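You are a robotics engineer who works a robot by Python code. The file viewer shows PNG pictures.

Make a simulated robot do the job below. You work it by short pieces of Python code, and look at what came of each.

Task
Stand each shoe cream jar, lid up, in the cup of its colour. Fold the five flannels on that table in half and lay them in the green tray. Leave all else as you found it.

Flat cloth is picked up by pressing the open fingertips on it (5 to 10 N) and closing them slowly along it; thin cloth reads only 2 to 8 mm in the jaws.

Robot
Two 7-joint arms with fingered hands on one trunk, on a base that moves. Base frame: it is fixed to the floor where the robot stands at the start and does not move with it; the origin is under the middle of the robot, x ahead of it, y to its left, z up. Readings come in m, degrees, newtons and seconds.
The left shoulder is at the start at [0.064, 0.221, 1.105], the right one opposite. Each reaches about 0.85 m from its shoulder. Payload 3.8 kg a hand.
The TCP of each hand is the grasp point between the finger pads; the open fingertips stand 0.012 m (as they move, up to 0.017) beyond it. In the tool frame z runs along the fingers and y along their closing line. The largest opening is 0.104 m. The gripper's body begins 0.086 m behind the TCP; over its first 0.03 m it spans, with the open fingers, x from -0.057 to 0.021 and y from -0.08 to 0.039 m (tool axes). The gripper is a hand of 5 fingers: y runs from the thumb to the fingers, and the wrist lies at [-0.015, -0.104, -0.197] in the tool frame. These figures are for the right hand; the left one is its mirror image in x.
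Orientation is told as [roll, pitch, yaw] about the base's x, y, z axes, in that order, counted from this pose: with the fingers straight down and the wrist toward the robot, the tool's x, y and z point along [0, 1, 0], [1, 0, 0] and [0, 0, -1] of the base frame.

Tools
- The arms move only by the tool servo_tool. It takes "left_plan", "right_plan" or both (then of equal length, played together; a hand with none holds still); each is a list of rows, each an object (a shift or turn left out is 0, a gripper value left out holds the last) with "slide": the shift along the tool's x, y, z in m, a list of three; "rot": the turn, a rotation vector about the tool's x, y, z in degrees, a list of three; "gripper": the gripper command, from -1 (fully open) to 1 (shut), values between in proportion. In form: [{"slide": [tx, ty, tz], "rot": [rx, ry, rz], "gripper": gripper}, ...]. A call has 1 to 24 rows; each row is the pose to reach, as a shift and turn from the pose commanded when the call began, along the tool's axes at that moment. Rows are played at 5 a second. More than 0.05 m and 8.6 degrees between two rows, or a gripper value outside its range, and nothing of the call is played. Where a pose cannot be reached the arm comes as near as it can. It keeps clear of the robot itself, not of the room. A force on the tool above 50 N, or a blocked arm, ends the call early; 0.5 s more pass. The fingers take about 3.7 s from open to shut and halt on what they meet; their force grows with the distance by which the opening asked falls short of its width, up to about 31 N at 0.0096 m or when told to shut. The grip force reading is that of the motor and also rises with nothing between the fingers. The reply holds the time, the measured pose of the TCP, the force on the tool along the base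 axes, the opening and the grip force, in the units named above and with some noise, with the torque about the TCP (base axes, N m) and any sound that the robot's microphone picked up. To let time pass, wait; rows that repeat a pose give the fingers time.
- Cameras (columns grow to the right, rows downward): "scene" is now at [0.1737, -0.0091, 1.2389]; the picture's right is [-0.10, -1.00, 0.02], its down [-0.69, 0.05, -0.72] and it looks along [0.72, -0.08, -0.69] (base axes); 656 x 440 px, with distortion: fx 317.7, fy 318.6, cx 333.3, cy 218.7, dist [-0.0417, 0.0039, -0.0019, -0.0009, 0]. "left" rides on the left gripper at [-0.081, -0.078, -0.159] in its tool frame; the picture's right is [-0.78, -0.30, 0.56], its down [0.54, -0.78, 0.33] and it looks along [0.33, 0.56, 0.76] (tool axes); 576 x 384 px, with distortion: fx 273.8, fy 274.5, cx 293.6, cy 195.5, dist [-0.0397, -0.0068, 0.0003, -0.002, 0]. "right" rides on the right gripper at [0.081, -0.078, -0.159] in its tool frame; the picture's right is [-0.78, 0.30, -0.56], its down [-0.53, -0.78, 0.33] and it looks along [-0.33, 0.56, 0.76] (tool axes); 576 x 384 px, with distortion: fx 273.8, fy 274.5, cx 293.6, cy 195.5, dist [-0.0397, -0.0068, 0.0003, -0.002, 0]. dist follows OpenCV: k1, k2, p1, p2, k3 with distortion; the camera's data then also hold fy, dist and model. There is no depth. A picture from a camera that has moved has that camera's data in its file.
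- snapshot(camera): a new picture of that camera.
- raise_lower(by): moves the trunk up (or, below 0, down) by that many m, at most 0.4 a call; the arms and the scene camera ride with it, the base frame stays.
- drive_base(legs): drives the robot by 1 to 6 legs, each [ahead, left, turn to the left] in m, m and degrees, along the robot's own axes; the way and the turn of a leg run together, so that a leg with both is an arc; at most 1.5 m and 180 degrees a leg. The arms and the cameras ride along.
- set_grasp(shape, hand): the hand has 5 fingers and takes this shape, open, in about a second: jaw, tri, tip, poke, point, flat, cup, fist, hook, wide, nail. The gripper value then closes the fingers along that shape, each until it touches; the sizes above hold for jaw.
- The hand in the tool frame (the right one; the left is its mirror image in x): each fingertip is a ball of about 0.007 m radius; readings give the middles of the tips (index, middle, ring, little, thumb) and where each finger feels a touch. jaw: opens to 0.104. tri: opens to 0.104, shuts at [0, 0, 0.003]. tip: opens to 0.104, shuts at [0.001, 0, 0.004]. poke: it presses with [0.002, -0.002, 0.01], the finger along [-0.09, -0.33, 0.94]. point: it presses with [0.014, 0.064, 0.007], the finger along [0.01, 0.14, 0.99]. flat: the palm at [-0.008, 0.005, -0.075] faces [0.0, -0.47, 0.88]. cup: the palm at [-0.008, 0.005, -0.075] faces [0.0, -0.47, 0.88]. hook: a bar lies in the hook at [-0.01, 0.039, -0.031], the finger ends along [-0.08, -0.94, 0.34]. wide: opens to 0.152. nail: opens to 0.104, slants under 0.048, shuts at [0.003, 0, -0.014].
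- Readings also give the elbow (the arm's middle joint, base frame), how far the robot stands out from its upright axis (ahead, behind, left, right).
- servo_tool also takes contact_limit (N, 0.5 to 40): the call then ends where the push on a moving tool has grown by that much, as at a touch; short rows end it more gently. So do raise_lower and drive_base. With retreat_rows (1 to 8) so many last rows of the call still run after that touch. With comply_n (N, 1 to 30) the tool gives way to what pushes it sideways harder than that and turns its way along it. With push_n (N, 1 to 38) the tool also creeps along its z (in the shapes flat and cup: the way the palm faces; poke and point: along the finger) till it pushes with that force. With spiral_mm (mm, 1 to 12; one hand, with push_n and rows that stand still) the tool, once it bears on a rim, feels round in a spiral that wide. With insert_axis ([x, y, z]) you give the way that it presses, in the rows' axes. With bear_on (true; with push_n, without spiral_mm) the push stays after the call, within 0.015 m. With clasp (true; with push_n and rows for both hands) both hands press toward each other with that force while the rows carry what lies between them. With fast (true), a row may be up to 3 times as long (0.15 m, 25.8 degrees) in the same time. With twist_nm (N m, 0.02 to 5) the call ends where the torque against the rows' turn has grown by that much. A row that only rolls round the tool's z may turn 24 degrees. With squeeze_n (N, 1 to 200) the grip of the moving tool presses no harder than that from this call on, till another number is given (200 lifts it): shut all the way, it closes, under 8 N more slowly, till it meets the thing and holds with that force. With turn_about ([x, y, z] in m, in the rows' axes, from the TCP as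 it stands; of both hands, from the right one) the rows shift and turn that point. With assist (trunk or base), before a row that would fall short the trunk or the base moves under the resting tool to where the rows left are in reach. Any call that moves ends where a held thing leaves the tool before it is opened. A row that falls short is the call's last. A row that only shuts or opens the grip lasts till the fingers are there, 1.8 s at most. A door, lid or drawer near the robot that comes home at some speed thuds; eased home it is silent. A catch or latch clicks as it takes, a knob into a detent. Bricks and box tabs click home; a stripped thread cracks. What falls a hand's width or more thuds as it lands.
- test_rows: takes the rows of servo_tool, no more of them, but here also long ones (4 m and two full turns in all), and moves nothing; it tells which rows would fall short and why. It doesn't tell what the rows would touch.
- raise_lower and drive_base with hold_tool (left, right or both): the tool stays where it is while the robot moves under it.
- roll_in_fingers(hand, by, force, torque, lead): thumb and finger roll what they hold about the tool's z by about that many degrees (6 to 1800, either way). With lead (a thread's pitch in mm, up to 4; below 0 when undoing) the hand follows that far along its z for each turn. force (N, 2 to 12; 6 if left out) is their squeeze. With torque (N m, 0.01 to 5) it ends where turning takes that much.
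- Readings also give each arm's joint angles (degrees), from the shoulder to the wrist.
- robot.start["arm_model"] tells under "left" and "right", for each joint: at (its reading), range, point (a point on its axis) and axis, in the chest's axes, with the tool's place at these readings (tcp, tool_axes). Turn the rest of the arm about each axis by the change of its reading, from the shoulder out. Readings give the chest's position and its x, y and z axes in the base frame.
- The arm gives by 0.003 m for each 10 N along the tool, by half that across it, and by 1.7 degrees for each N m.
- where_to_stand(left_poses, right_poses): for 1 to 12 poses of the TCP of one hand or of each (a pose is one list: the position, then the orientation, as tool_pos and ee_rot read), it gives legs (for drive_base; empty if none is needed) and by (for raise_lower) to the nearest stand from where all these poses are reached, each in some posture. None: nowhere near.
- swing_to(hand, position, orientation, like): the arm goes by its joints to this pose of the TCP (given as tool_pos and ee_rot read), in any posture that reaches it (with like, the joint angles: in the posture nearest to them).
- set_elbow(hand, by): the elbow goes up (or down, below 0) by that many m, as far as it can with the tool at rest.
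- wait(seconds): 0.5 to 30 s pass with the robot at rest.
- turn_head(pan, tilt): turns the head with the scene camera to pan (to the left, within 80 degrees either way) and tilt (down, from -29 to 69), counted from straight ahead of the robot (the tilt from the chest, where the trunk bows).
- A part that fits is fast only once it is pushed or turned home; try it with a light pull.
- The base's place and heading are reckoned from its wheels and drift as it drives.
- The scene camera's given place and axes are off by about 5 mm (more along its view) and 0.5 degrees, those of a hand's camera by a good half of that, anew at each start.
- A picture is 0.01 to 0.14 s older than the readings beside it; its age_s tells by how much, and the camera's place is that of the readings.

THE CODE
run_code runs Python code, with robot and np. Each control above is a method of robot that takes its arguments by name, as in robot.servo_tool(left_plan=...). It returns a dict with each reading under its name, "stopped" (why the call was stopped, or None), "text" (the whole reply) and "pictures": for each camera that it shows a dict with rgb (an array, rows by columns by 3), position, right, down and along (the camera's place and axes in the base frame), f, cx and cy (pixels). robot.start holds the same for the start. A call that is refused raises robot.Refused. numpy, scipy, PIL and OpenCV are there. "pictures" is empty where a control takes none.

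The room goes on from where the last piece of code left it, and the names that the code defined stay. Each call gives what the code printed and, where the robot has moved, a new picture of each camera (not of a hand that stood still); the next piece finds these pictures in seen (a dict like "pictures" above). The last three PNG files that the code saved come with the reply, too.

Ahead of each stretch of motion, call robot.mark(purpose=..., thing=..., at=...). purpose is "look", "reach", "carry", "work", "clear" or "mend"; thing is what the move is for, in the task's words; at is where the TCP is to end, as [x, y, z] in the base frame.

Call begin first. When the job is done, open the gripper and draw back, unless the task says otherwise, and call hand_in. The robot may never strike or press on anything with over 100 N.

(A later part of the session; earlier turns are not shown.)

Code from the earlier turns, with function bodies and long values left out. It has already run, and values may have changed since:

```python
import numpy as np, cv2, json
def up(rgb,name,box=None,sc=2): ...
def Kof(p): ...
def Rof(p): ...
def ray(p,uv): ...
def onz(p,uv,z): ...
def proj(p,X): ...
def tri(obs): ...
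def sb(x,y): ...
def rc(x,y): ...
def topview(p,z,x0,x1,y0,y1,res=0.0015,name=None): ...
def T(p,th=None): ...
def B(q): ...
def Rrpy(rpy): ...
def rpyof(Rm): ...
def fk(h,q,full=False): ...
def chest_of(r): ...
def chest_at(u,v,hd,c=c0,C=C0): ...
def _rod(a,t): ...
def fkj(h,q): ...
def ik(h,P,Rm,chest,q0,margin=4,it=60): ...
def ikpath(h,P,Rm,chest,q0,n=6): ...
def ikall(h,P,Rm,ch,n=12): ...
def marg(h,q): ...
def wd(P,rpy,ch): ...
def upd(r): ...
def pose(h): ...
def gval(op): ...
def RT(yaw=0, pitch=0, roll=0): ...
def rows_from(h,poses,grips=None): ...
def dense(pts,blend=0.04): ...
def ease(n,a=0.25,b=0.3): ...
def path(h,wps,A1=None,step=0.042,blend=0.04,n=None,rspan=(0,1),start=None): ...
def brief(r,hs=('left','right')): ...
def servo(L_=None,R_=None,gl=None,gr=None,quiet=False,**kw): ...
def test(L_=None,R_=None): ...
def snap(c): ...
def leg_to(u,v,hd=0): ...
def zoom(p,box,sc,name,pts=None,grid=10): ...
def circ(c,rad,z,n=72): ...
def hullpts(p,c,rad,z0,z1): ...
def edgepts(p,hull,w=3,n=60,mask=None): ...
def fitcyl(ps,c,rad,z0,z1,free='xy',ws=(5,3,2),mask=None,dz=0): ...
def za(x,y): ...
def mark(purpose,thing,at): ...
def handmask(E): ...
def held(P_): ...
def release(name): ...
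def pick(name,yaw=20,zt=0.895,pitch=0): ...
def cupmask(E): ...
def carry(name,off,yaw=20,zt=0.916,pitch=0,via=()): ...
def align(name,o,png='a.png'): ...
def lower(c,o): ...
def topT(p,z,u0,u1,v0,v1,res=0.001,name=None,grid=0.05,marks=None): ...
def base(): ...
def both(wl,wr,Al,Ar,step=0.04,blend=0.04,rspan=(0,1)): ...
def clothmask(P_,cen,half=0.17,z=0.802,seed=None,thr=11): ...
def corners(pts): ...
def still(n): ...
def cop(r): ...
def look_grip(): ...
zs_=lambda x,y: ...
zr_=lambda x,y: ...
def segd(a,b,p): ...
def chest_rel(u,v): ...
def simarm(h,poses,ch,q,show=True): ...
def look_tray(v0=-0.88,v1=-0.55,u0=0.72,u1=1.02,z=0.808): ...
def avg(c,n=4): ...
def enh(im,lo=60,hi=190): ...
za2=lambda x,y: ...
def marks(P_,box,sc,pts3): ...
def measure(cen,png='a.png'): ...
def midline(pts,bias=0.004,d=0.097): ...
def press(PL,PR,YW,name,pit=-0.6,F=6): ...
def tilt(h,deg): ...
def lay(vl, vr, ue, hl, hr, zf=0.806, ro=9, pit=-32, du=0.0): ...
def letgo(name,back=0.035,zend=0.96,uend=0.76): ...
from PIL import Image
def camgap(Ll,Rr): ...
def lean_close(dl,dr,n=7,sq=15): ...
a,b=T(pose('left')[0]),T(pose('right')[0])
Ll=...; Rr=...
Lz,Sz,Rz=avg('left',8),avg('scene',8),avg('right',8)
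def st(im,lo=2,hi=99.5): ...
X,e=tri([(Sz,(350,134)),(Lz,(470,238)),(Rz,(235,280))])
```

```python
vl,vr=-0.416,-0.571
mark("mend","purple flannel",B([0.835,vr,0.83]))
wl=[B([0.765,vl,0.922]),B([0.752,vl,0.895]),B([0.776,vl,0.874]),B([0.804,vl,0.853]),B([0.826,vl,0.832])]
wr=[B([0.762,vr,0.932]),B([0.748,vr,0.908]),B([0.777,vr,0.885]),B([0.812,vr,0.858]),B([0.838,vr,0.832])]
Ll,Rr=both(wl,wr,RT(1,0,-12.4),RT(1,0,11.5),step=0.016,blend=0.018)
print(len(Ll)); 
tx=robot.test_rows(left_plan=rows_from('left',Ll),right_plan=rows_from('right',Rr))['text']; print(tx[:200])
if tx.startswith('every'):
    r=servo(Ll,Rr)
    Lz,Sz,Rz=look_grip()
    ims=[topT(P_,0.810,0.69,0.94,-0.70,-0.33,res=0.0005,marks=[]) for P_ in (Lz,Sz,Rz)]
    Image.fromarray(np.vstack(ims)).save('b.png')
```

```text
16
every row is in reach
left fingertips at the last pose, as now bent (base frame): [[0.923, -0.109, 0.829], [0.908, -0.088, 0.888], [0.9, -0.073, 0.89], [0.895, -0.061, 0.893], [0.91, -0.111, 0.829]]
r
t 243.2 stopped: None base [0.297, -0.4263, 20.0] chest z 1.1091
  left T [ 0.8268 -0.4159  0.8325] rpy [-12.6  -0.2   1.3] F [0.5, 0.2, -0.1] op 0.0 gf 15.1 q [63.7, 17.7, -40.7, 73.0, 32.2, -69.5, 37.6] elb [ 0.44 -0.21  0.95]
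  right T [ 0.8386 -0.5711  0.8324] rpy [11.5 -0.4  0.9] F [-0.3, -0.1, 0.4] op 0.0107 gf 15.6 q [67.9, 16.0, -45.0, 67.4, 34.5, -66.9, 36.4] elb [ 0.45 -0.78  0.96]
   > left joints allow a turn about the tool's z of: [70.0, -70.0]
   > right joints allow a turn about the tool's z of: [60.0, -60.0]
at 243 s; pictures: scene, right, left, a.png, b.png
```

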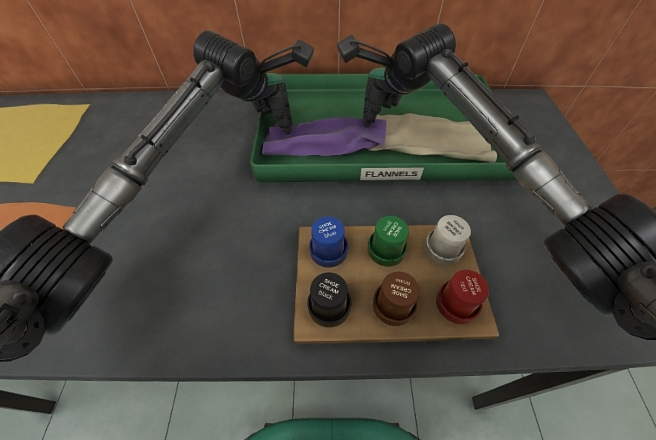

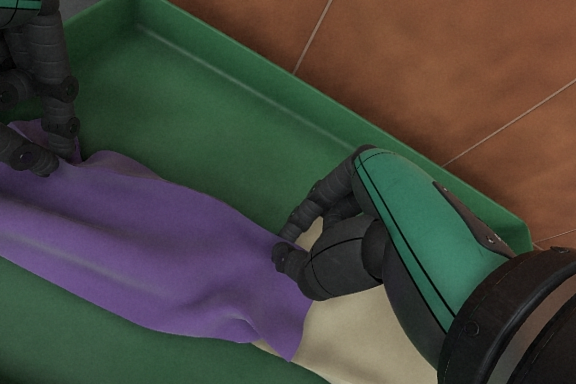

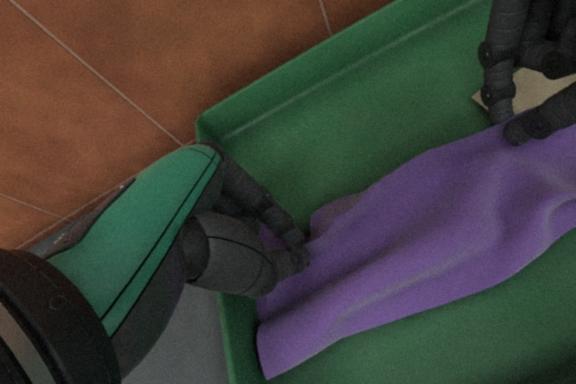

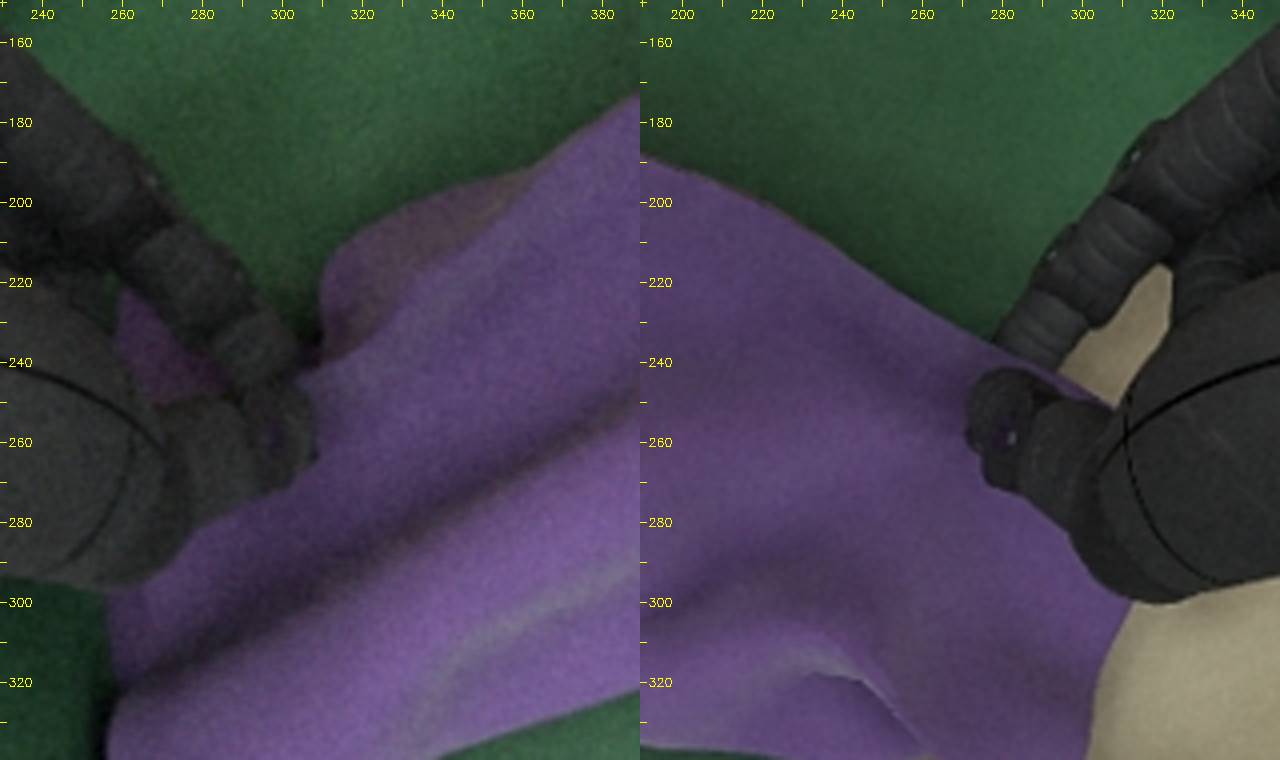

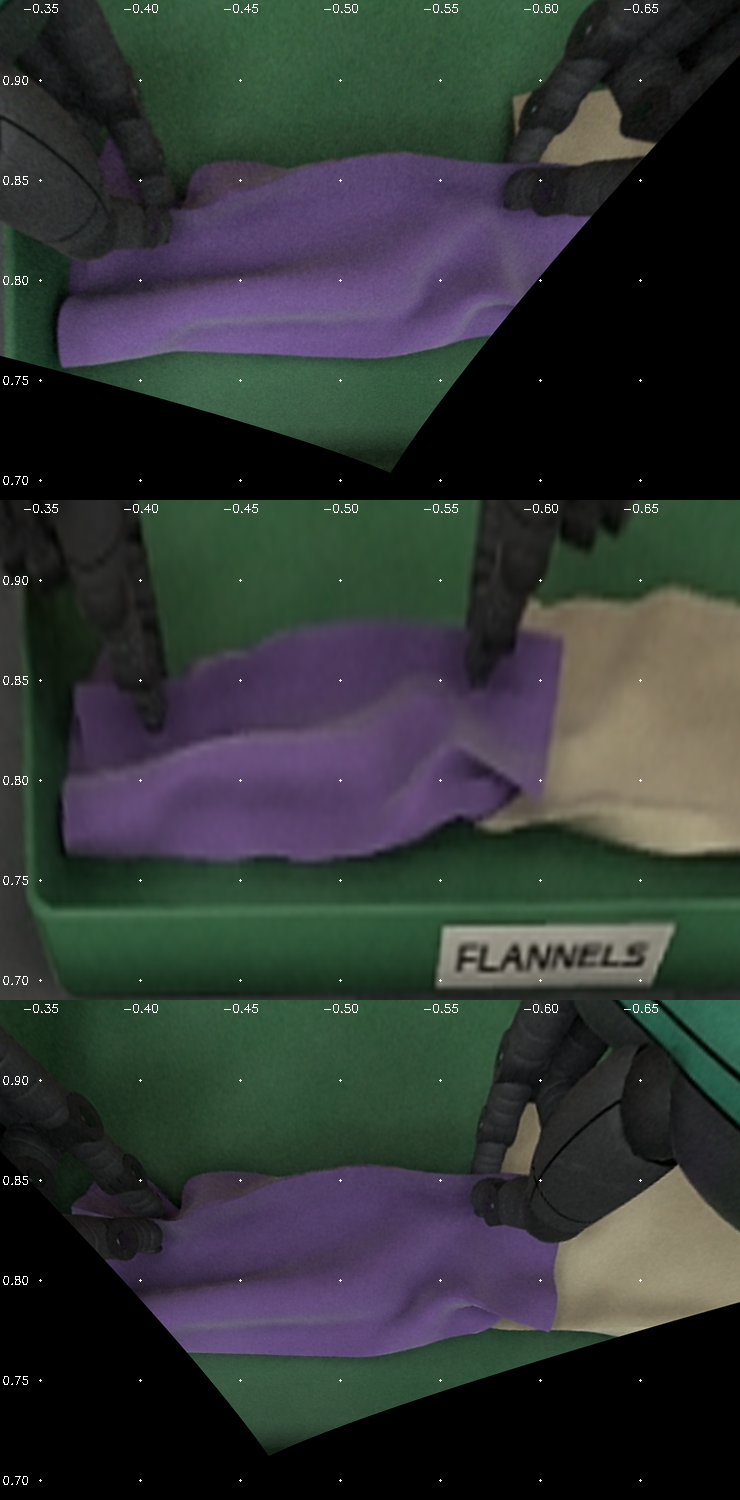

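```python
mark("mend","purple flannel",B([0.874,vr,0.843]))
wl=[B([0.836,vl,0.840]),B([0.852,vl+0.001,0.841])]
wr=[B([0.850,vr,0.843]),B([0.874,vr-0.001,0.844])]
Ll,Rr=both(wl,wr,RT(1,-5,-12.4),RT(1,-5,11.5),step=0.011,blend=0.01)
r=servo(Ll,Rr)
Lz,Sz,Rz=look_grip()
def tops(u0=0.69,u1=0.94,v0=-0.70,v1=-0.33,z=0.810,res=0.0005,name='b.png'):
    Image.fromarray(np.vstack([topT(P_,z,u0,u1,v0,v1,res=res,marks=[]) for P_ in (Lz,Sz,Rz)])).save(name)
tops()
```

```text
t 244.5 stopped: None base [0.297, -0.4263, 20.0] chest z 1.1091
  left T [ 0.8519 -0.4148  0.8404] rpy [-12.3  -4.8   0.8] F [1.0, -0.3, -0.4] op 0.0 gf 15.5 q [65.3, 16.4, -40.8, 69.1, 30.4, -64.2, 35.7] elb [ 0.44 -0.22  0.95]
  right T [ 0.8745 -0.5712  0.8441] rpy [11.5 -5.   1.1] F [-0.5, 0.1, 0.2] op 0.0107 gf 15.1 q [71.3, 12.8, -44.6, 58.9, 33.4, -60.3, 33.1] elb [ 0.46 -0.77  0.98]
   > left joints allow a turn about the tool's z of: [60.0, -70.0]
   > right joints allow a turn about the tool's z of: [50.0, -50.0]
at 245 s; pictures: scene, right, left, a.png, b.png
```

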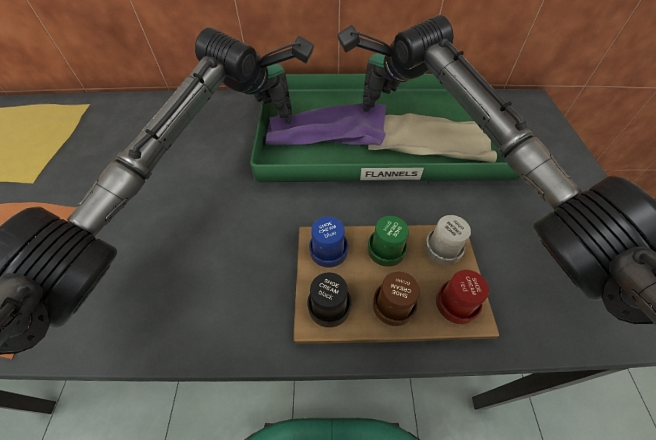

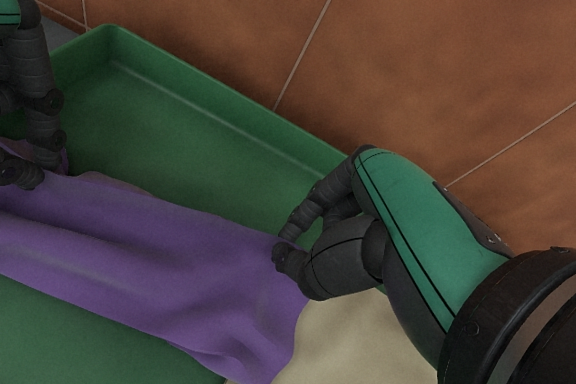

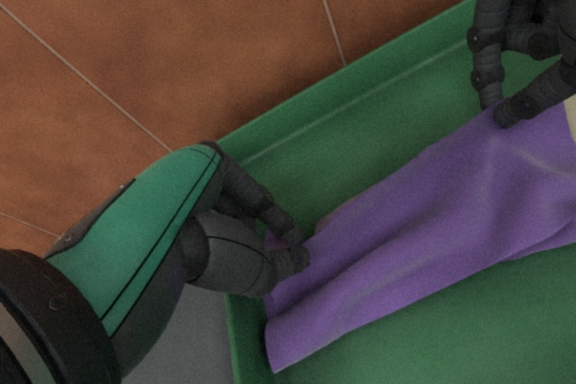

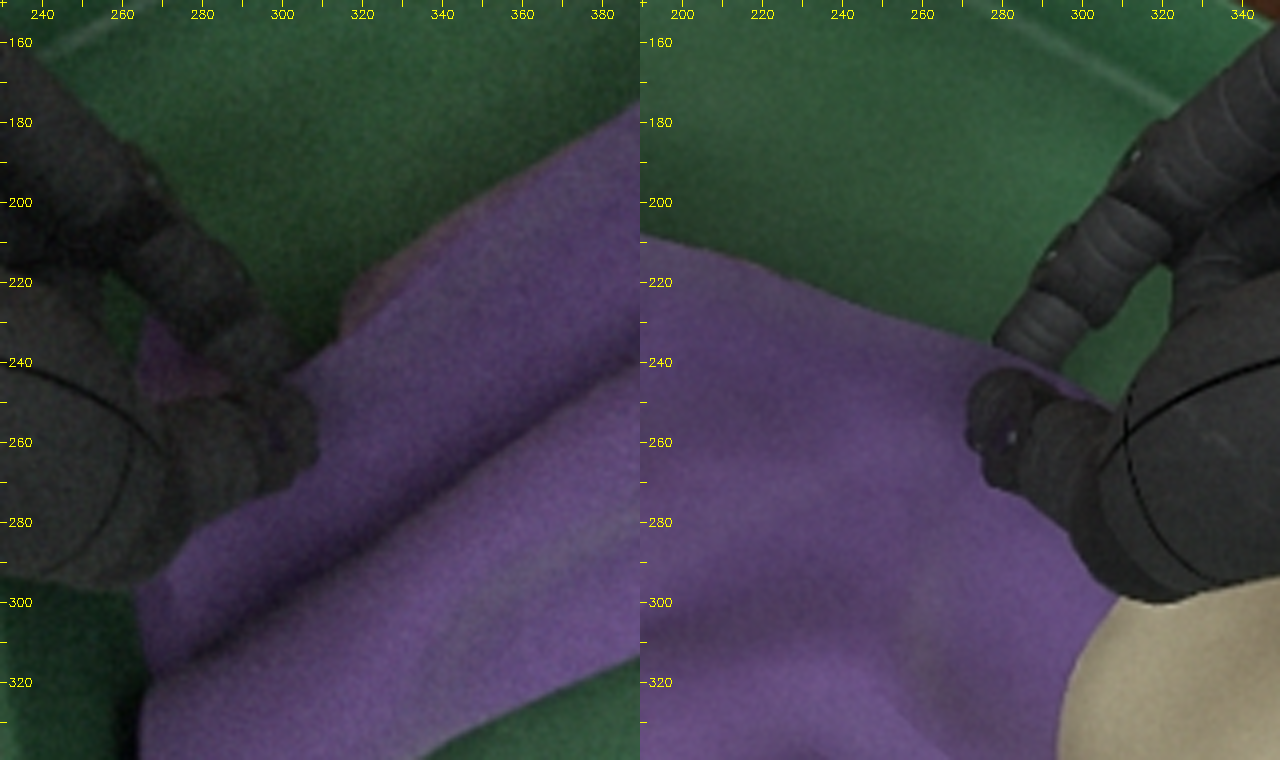

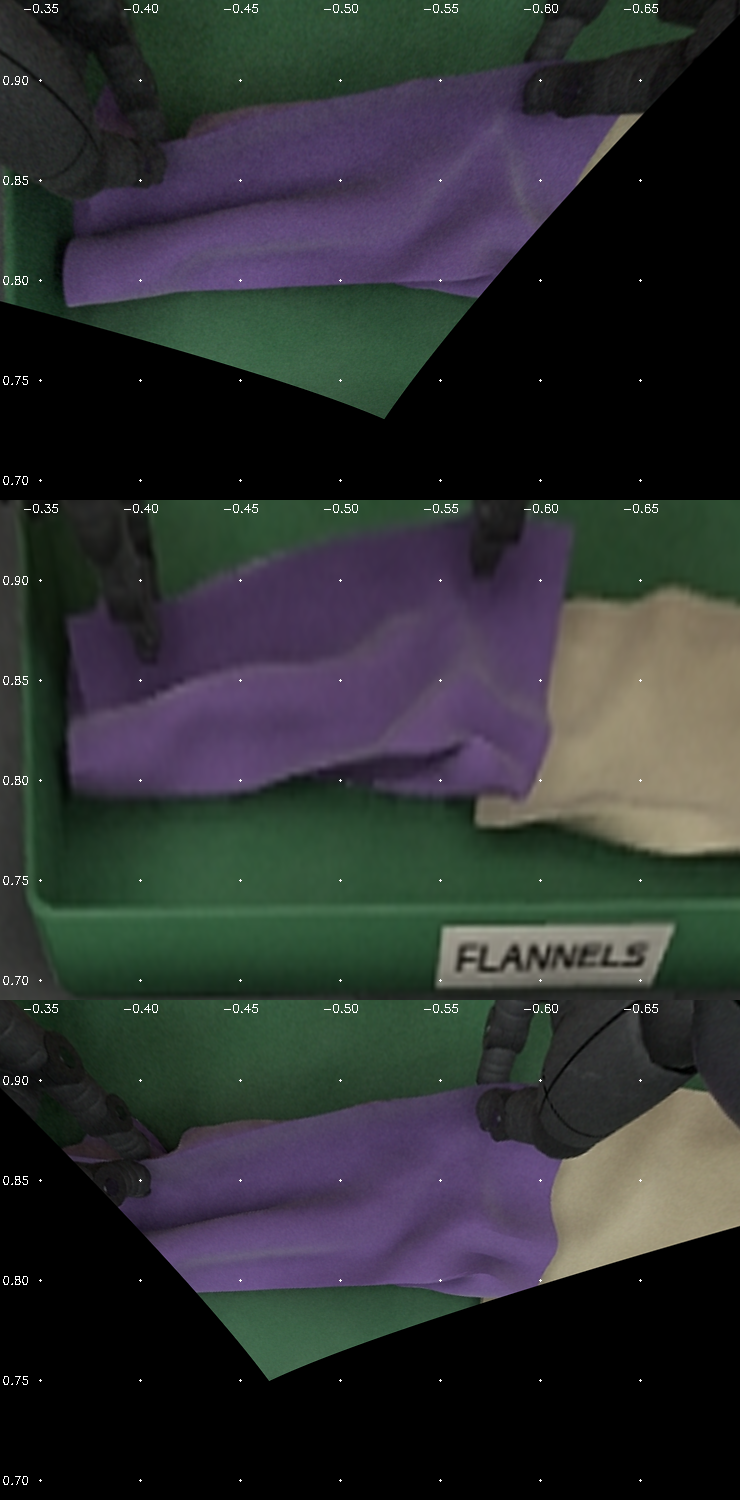

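```python
mark("mend","purple flannel",B([0.866,vr,0.823]))
Al,Ar=RT(1,-4,-12.4),RT(1,-4,11.5)
Ll=[(B([0.851,vl,0.833]),Al),(B([0.849,vl,0.827]),Al),(B([0.849,vl,0.825]),Al)]
Rr=[(B([0.871,vr,0.835]),Ar),(B([0.867,vr,0.827]),Ar),(B([0.866,vr,0.823]),Ar)]
G=gval(0.040)
Ll+= [Ll[-1]]; Rr+=[Rr[-1]]
r=servo(Ll,Rr,gl=[None]*3+[G],gr=[None]*3+[G])
Lz,Sz,Rz=look_grip(); tops()
```

```text
t 246.4 stopped: None base [0.297, -0.4263, 20.0] chest z 1.1091
  left T [ 0.8487 -0.416   0.8248] rpy [-12.3  -4.    0.8] F [0.8, 0.4, -0.1] op 0.0423 gf 0.0 q [64.2, 16.2, -41.0, 68.4, 30.0, -63.3, 35.8] elb [ 0.44 -0.22  0.95]
  right T [ 0.8658 -0.5719  0.8226] rpy [11.4 -4.   1.1] F [0.4, -0.6, 0.4] op 0.0409 gf 0.0 q [69.0, 13.4, -44.8, 60.1, 32.8, -59.8, 33.7] elb [ 0.45 -0.77  0.97]
   > left joints allow a turn about the tool's z of: [60.0, -70.0]
   > right joints allow a turn about the tool's z of: [60.0, -50.0]
at 246 s; pictures: scene, right, left, a.png, b.png
```

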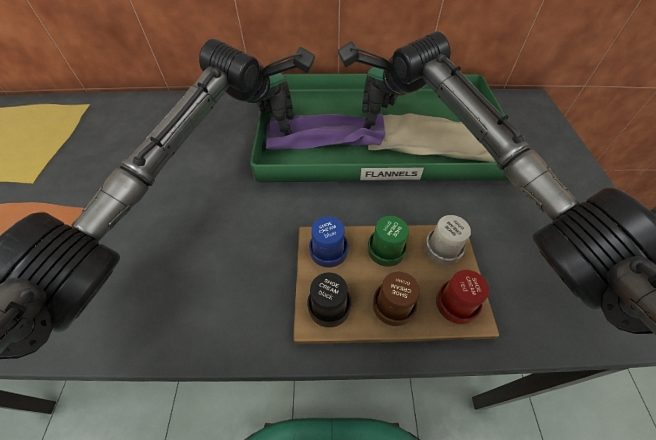

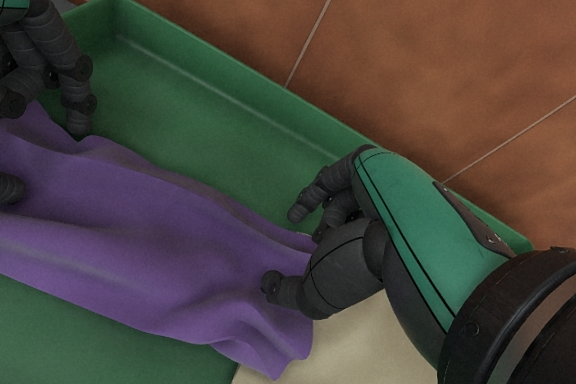

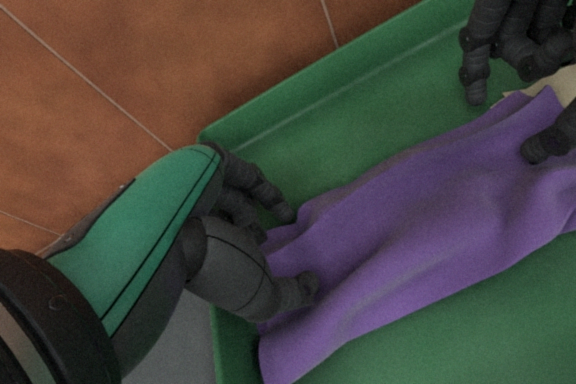

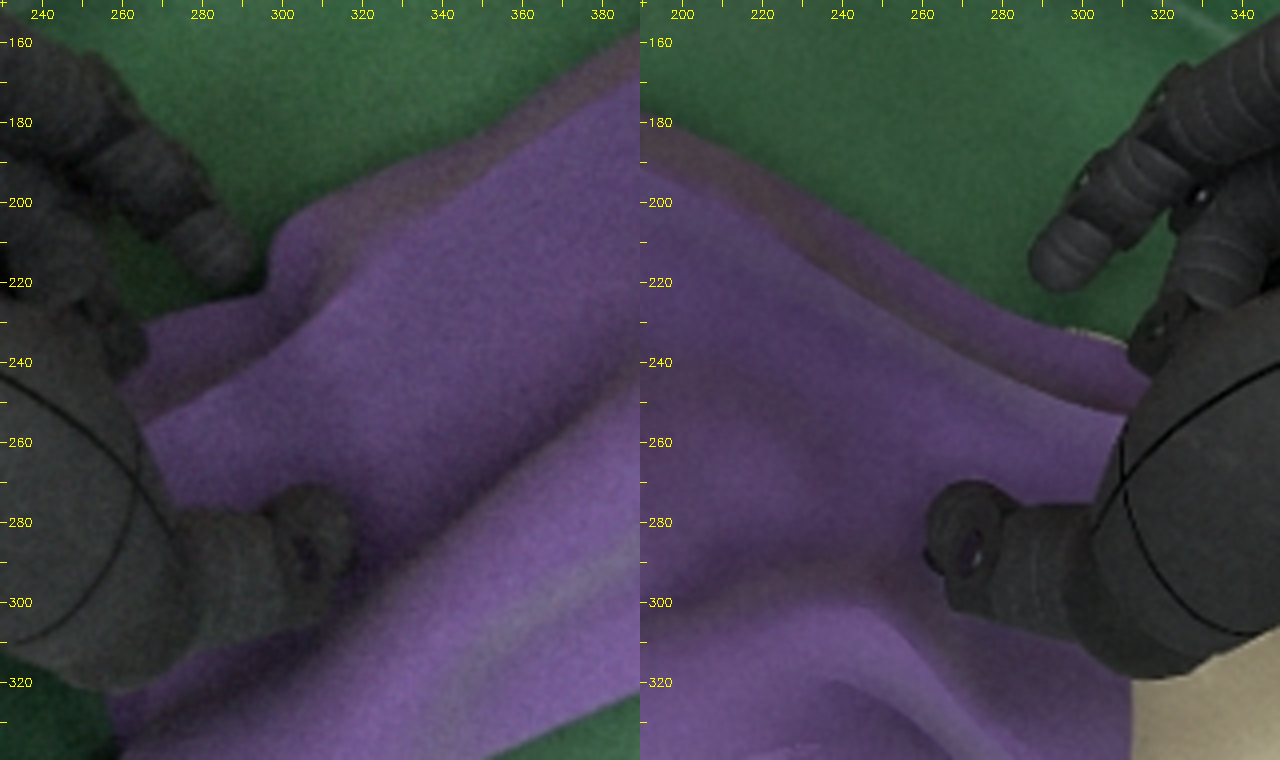

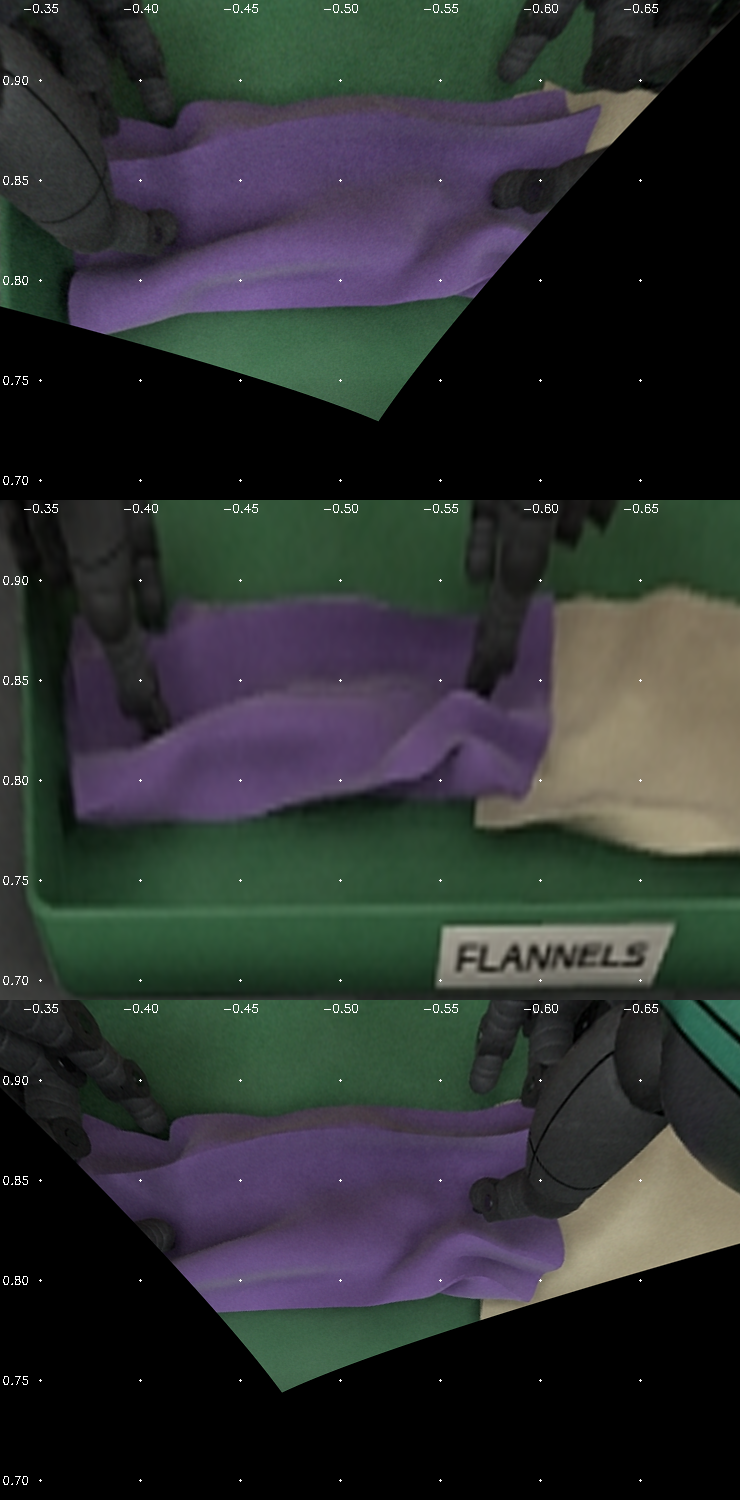

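```python
mark("clear","purple flannel",B([0.86,vr-0.01,0.89]))
Ll,Rr=both([B([0.853,vl,0.85]),B([0.85,vl+0.008,0.885])],[B([0.868,vr,0.85]),B([0.862,vr-0.012,0.885])],RT(0,-4,-11),RT(0,-4,11),step=0.018,blend=0.02)
r=servo(Ll,Rr)
Lz,Sz,Rz=avg('left'),avg('scene'),avg('right'); tops()
Image.fromarray(st(zoom(Sz,(245,80,405,170),8,None))).save('c.png')
```

```text
t 247.9 stopped: None base [0.297, -0.4263, 20.0] chest z 1.1105
  left T [ 0.85   -0.4078  0.8848] rpy [-11.3  -4.1   0.2] F [0.2, 0.6, -0.4] op 0.0423 gf 0.2 q [68.8, 16.8, -39.2, 70.7, 32.1, -70.3, 34.0] elb [ 0.45 -0.21  0.97]
  right T [ 0.862  -0.5825  0.885 ] rpy [11.3 -4.   0.1] F [0.0, -0.7, 0.0] op 0.0409 gf 0.0 q [72.9, 16.0, -44.1, 65.5, 35.1, -67.3, 35.3] elb [ 0.46 -0.78  0.99]
   > left joints allow a turn about the tool's z of: [70.0, -70.0]
   > right joints allow a turn about the tool's z of: [60.0, -60.0]
at 248 s; pictures: scene, right, left, b.png, c.png
```

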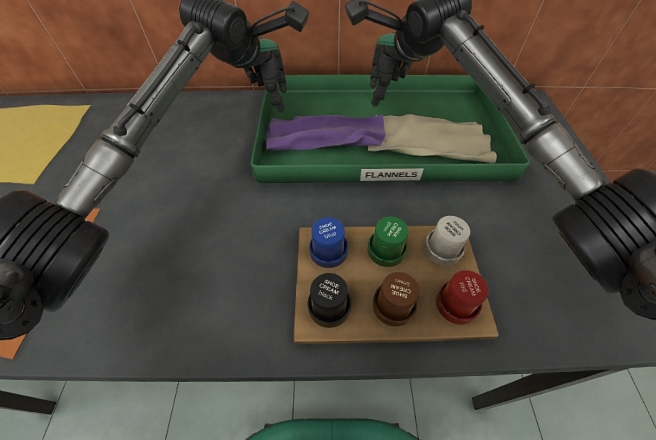

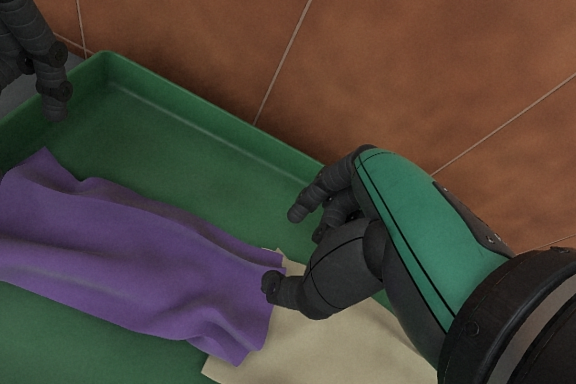

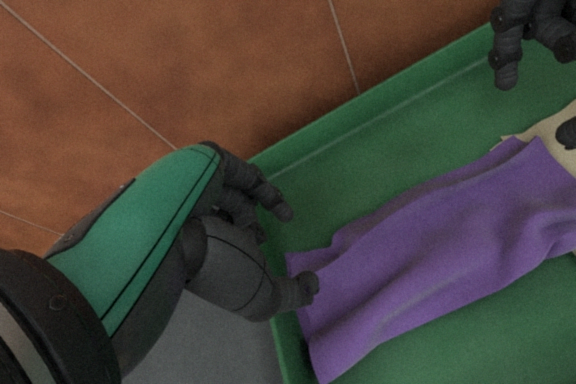

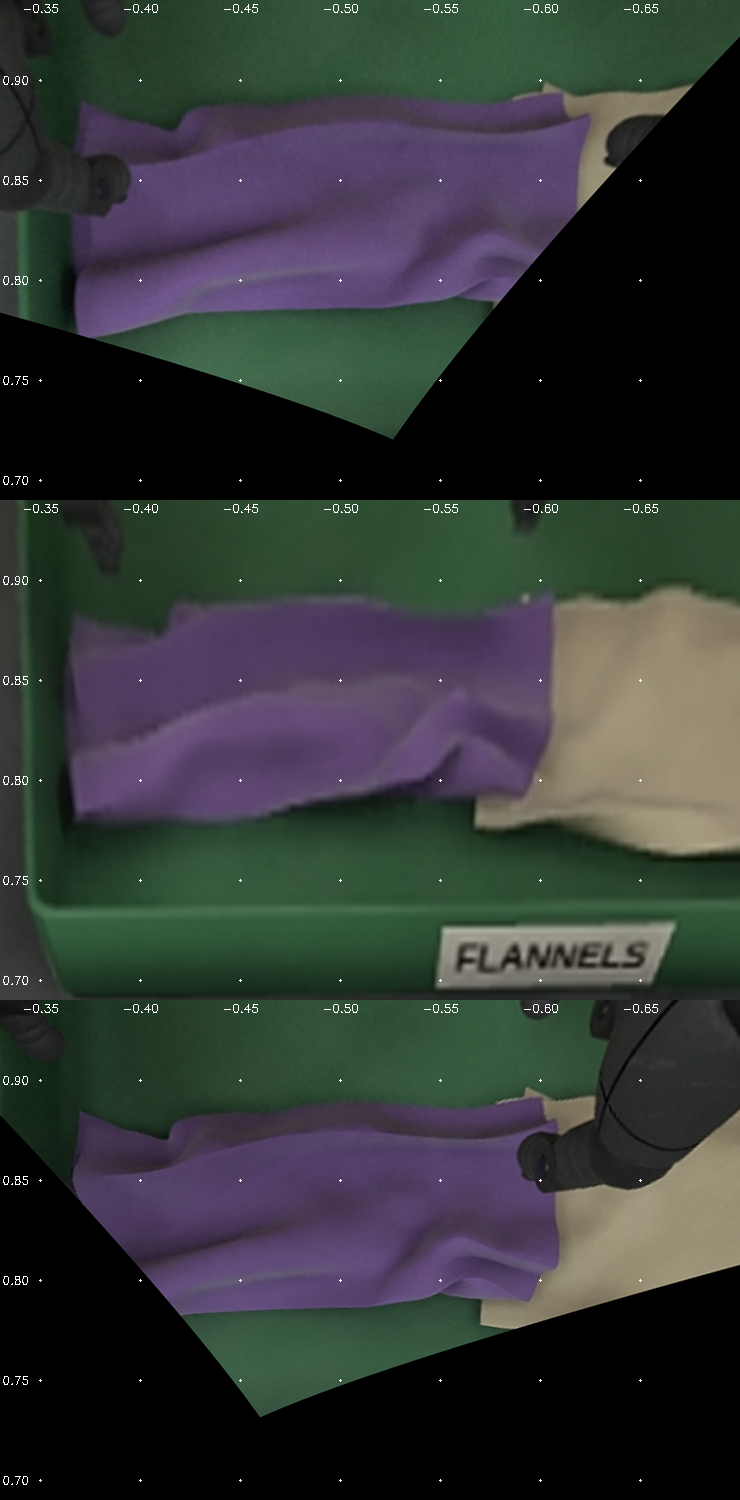

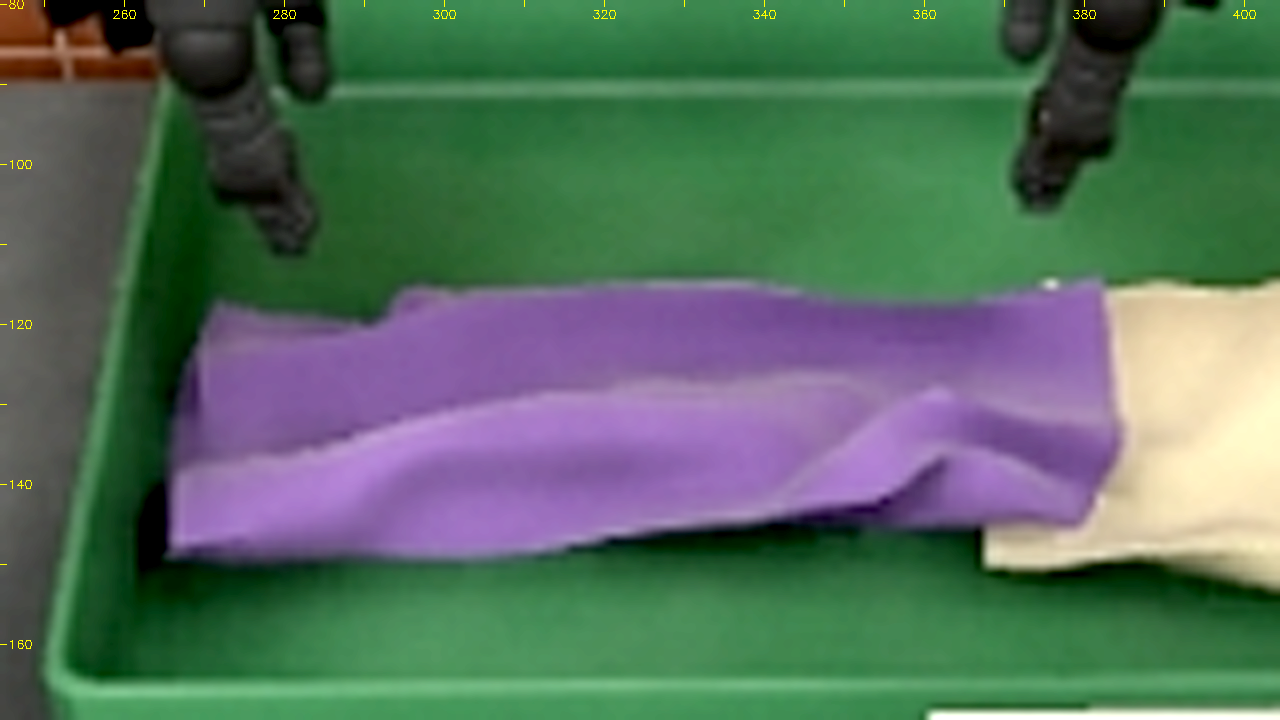

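```python
mark("mend","purple flannel",B([0.857,-0.56,0.819]))
Al,Ar=RT(0,-0.5,-12.5),RT(0,-0.5,15)
Ll,Rr=both([B([0.846,-0.415,0.85]),B([0.845,-0.415,0.825])],[B([0.858,-0.561,0.85]),B([0.857,-0.56,0.822])],Al,Ar,step=0.02,blend=0.02,rspan=(0,0.6))
G=gval(0.030); print(np.round(camgap(Ll,Rr)[:,0],3))
servo(Ll,Rr,gl=[G]*len(Ll),gr=[G]*len(Ll),quiet=True)
r=servo(*still(3),push_n=4); cop(r)
Lz,Sz,Rz=look_grip()
```

```text
[0.076 0.07  0.067 0.065 0.064]
t 250.5 stopped: None base [0.297, -0.4263, 20.0] chest z 1.1103
  left T [ 0.845  -0.4166  0.8216] rpy [-12.3  -0.4   0.2] F [0.1, 0.8, 3.6] op 0.0287 gf 0.0 q [66.1, 15.3, -41.7, 65.0, 33.4, -65.2, 34.0] elb [ 0.45 -0.22  0.96]
  right T [ 0.8573 -0.5597  0.8178] rpy [14.7 -0.4 -0. ] F [0.0, -0.6, 0.8] op 0.0284 gf 0.1 q [69.0, 12.1, -44.2, 58.3, 35.5, -61.1, 34.9] elb [ 0.46 -0.76  0.97]
   > left joints allow a turn about the tool's z of: [60.0, -60.0]
   > right joints allow a turn about the tool's z of: [50.0, -50.0]
left F [0.3681 0.7173 3.6   ] M [-0.034   0.1401 -0.05  ] cop u,v [-0.0401 -0.0116]
right F [-0.2056 -0.5637  0.8   ] M [0.0641 0.0298 0.03  ] cop u,v [-0.0345  0.0879]
at 251 s; pictures: scene, right, left, a.png
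```

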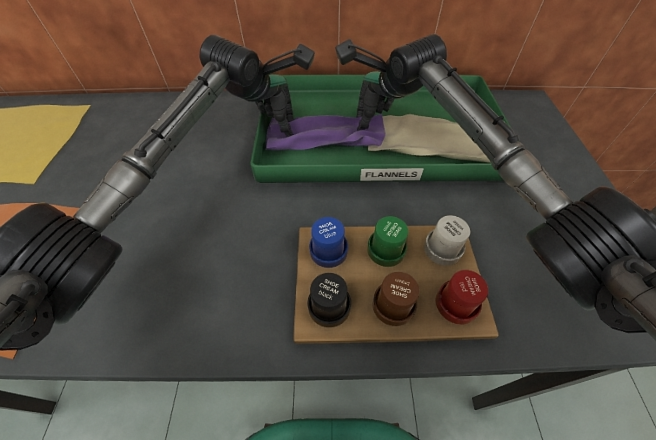

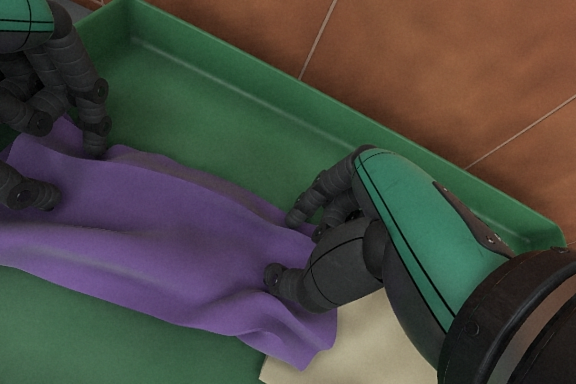

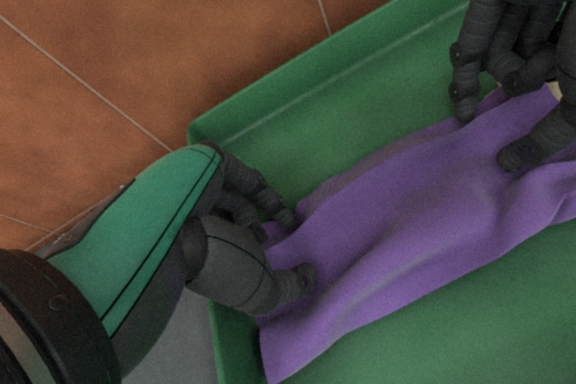

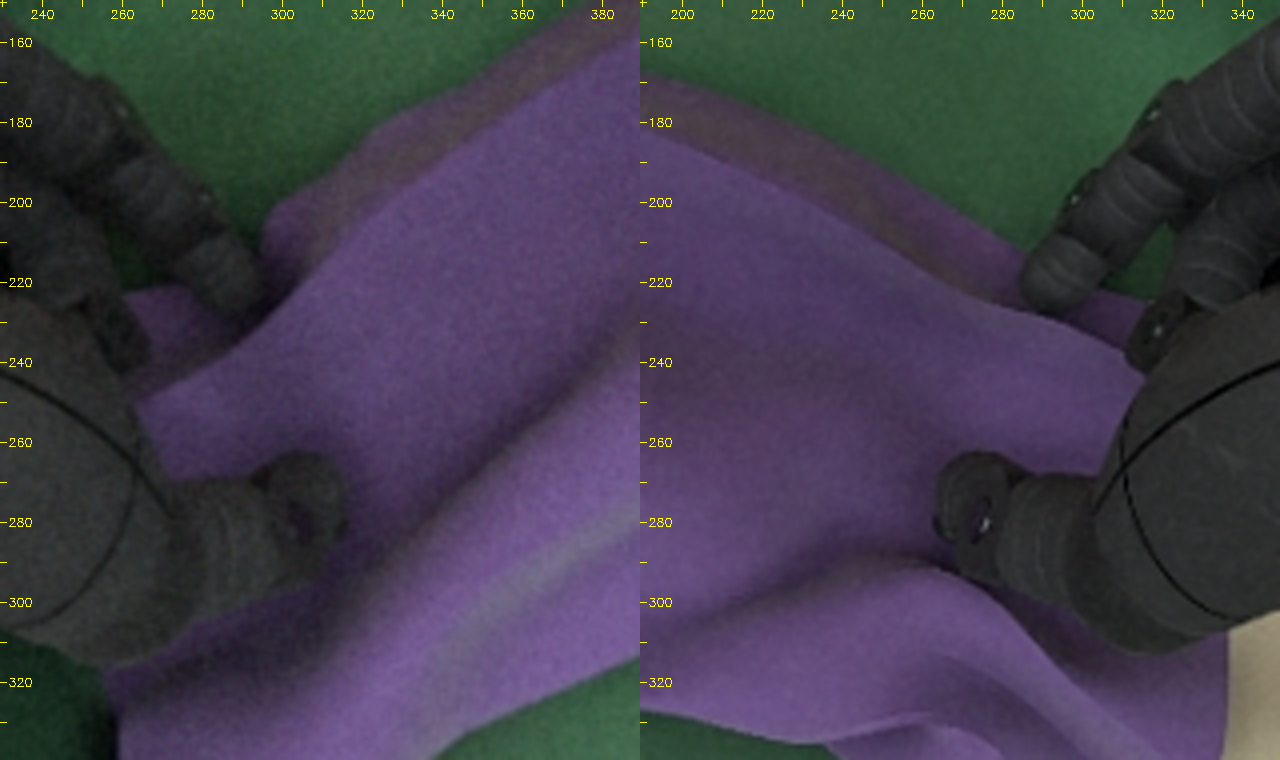

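```python
r=servo([tilt('left',1.5)]*4,[tilt('right',0.6)]*4,push_n=5); cop(r)
Lz,Sz,Rz=look_grip()
```

```text
t 251.8 stopped: None base [0.297, -0.4263, 20.0] chest z 1.1102
  left T [ 0.8454 -0.4168  0.8217] rpy [-12.3   0.9   0.1] F [0.7, 0.7, 3.8] op 0.0302 gf 0.0 q [67.1, 14.6, -41.5, 63.0, 34.3, -66.0, 33.1] elb [ 0.45 -0.23  0.96]
  right T [ 0.8571 -0.5587  0.8168] rpy [14.8 -0.1 -0. ] F [0.8, -1.1, 5.0] op 0.0299 gf 0.0 q [69.2, 11.7, -44.1, 57.5, 35.8, -61.1, 34.6] elb [ 0.46 -0.76  0.97]
   > left_touch: [-, -, -, [0.0466, 0.016, -0.0378], -]
   > left joints allow a turn about the tool's z of: [60.0, -60.0]
   > right joints allow a turn about the tool's z of: [50.0, -50.0]
left F [0.8975 0.4178 3.8   ] M [-0.0316  0.0009 -0.04  ] cop u,v [-0.0028 -0.0095]
right F [ 0.3746 -1.3075  5.    ] M [0.071  0.0486 0.04  ] cop u,v [-0.0106  0.0171]
at 252 s; pictures: scene, a.png
```

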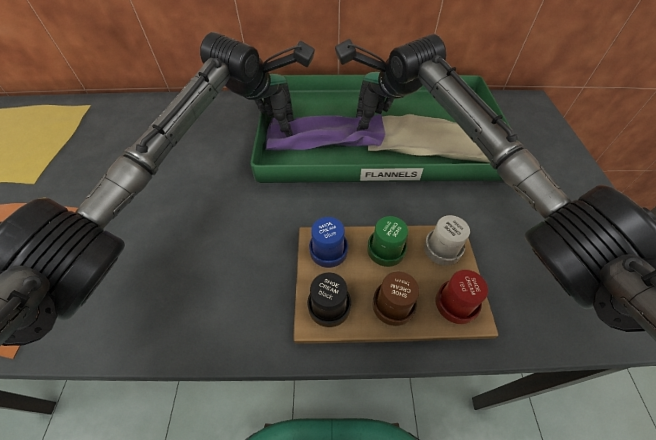

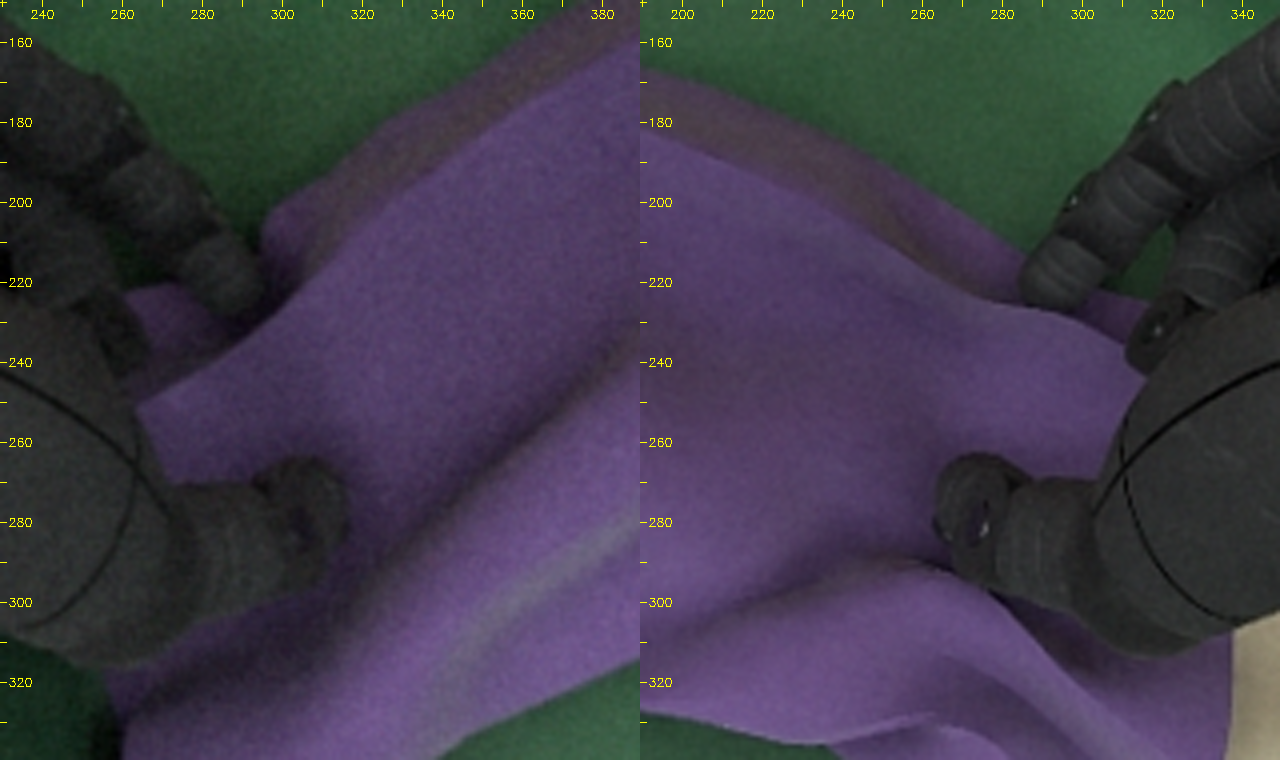

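```python
mark("mend","purple flannel",B([0.831,-0.559,0.817]))
a,b=T(pose('left')[0]),T(pose('right')[0]); n=12
Ll=[(B(a+[-0.026*(i+1)/n,-0.001,0]),RT(0,1.2,-11)) for i in range(n)]
Rr=[(B(b+[-0.026*(i+1)/n,0,0]),RT(0,0.8,15)) for i in range(n)]
Gs=[gval(0.030+0.060*(i+1)/n) for i in range(n)]
r=servo(Ll,Rr,gl=Gs,gr=Gs,push_n=4); cop(r)
Lz,Sz,Rz=look_grip(); tops()
```

```text
t 254.7 stopped: None base [0.297, -0.4263, 20.0] chest z 1.1102
  left T [ 0.8193 -0.4186  0.8206] rpy [-11.1   1.    0.1] F [1.0, 0.5, 2.8] op 0.0908 gf 0.1 q [63.3, 17.6, -42.0, 72.6, 32.3, -69.8, 36.9] elb [ 0.44 -0.21  0.95]
  right T [ 0.8307 -0.5583  0.8151] rpy [14.9  0.9 -0.1] F [0.7, 0.5, 2.7] op 0.0954 gf 0.1 q [65.2, 15.2, -44.0, 67.3, 34.8, -65.2, 38.3] elb [ 0.44 -0.78  0.95]
   > right_touch: [[-0.0017, 0.0539, 0.0105], -, -, -, -]
   > left joints allow a turn about the tool's z of: [70.0, -70.0]
   > right joints allow a turn about the tool's z of: [60.0, -60.0]
left F [1.1108 0.1271 2.8   ] M [-0.0966 -0.0606 -0.09  ] cop u,v [ 0.0173 -0.035 ]
right F [0.829  0.2299 2.7   ] M [0.1103 0.0981 0.03  ] cop u,v [-0.0397  0.0399]
at 255 s; pictures: scene, right, left, a.png, b.png
```

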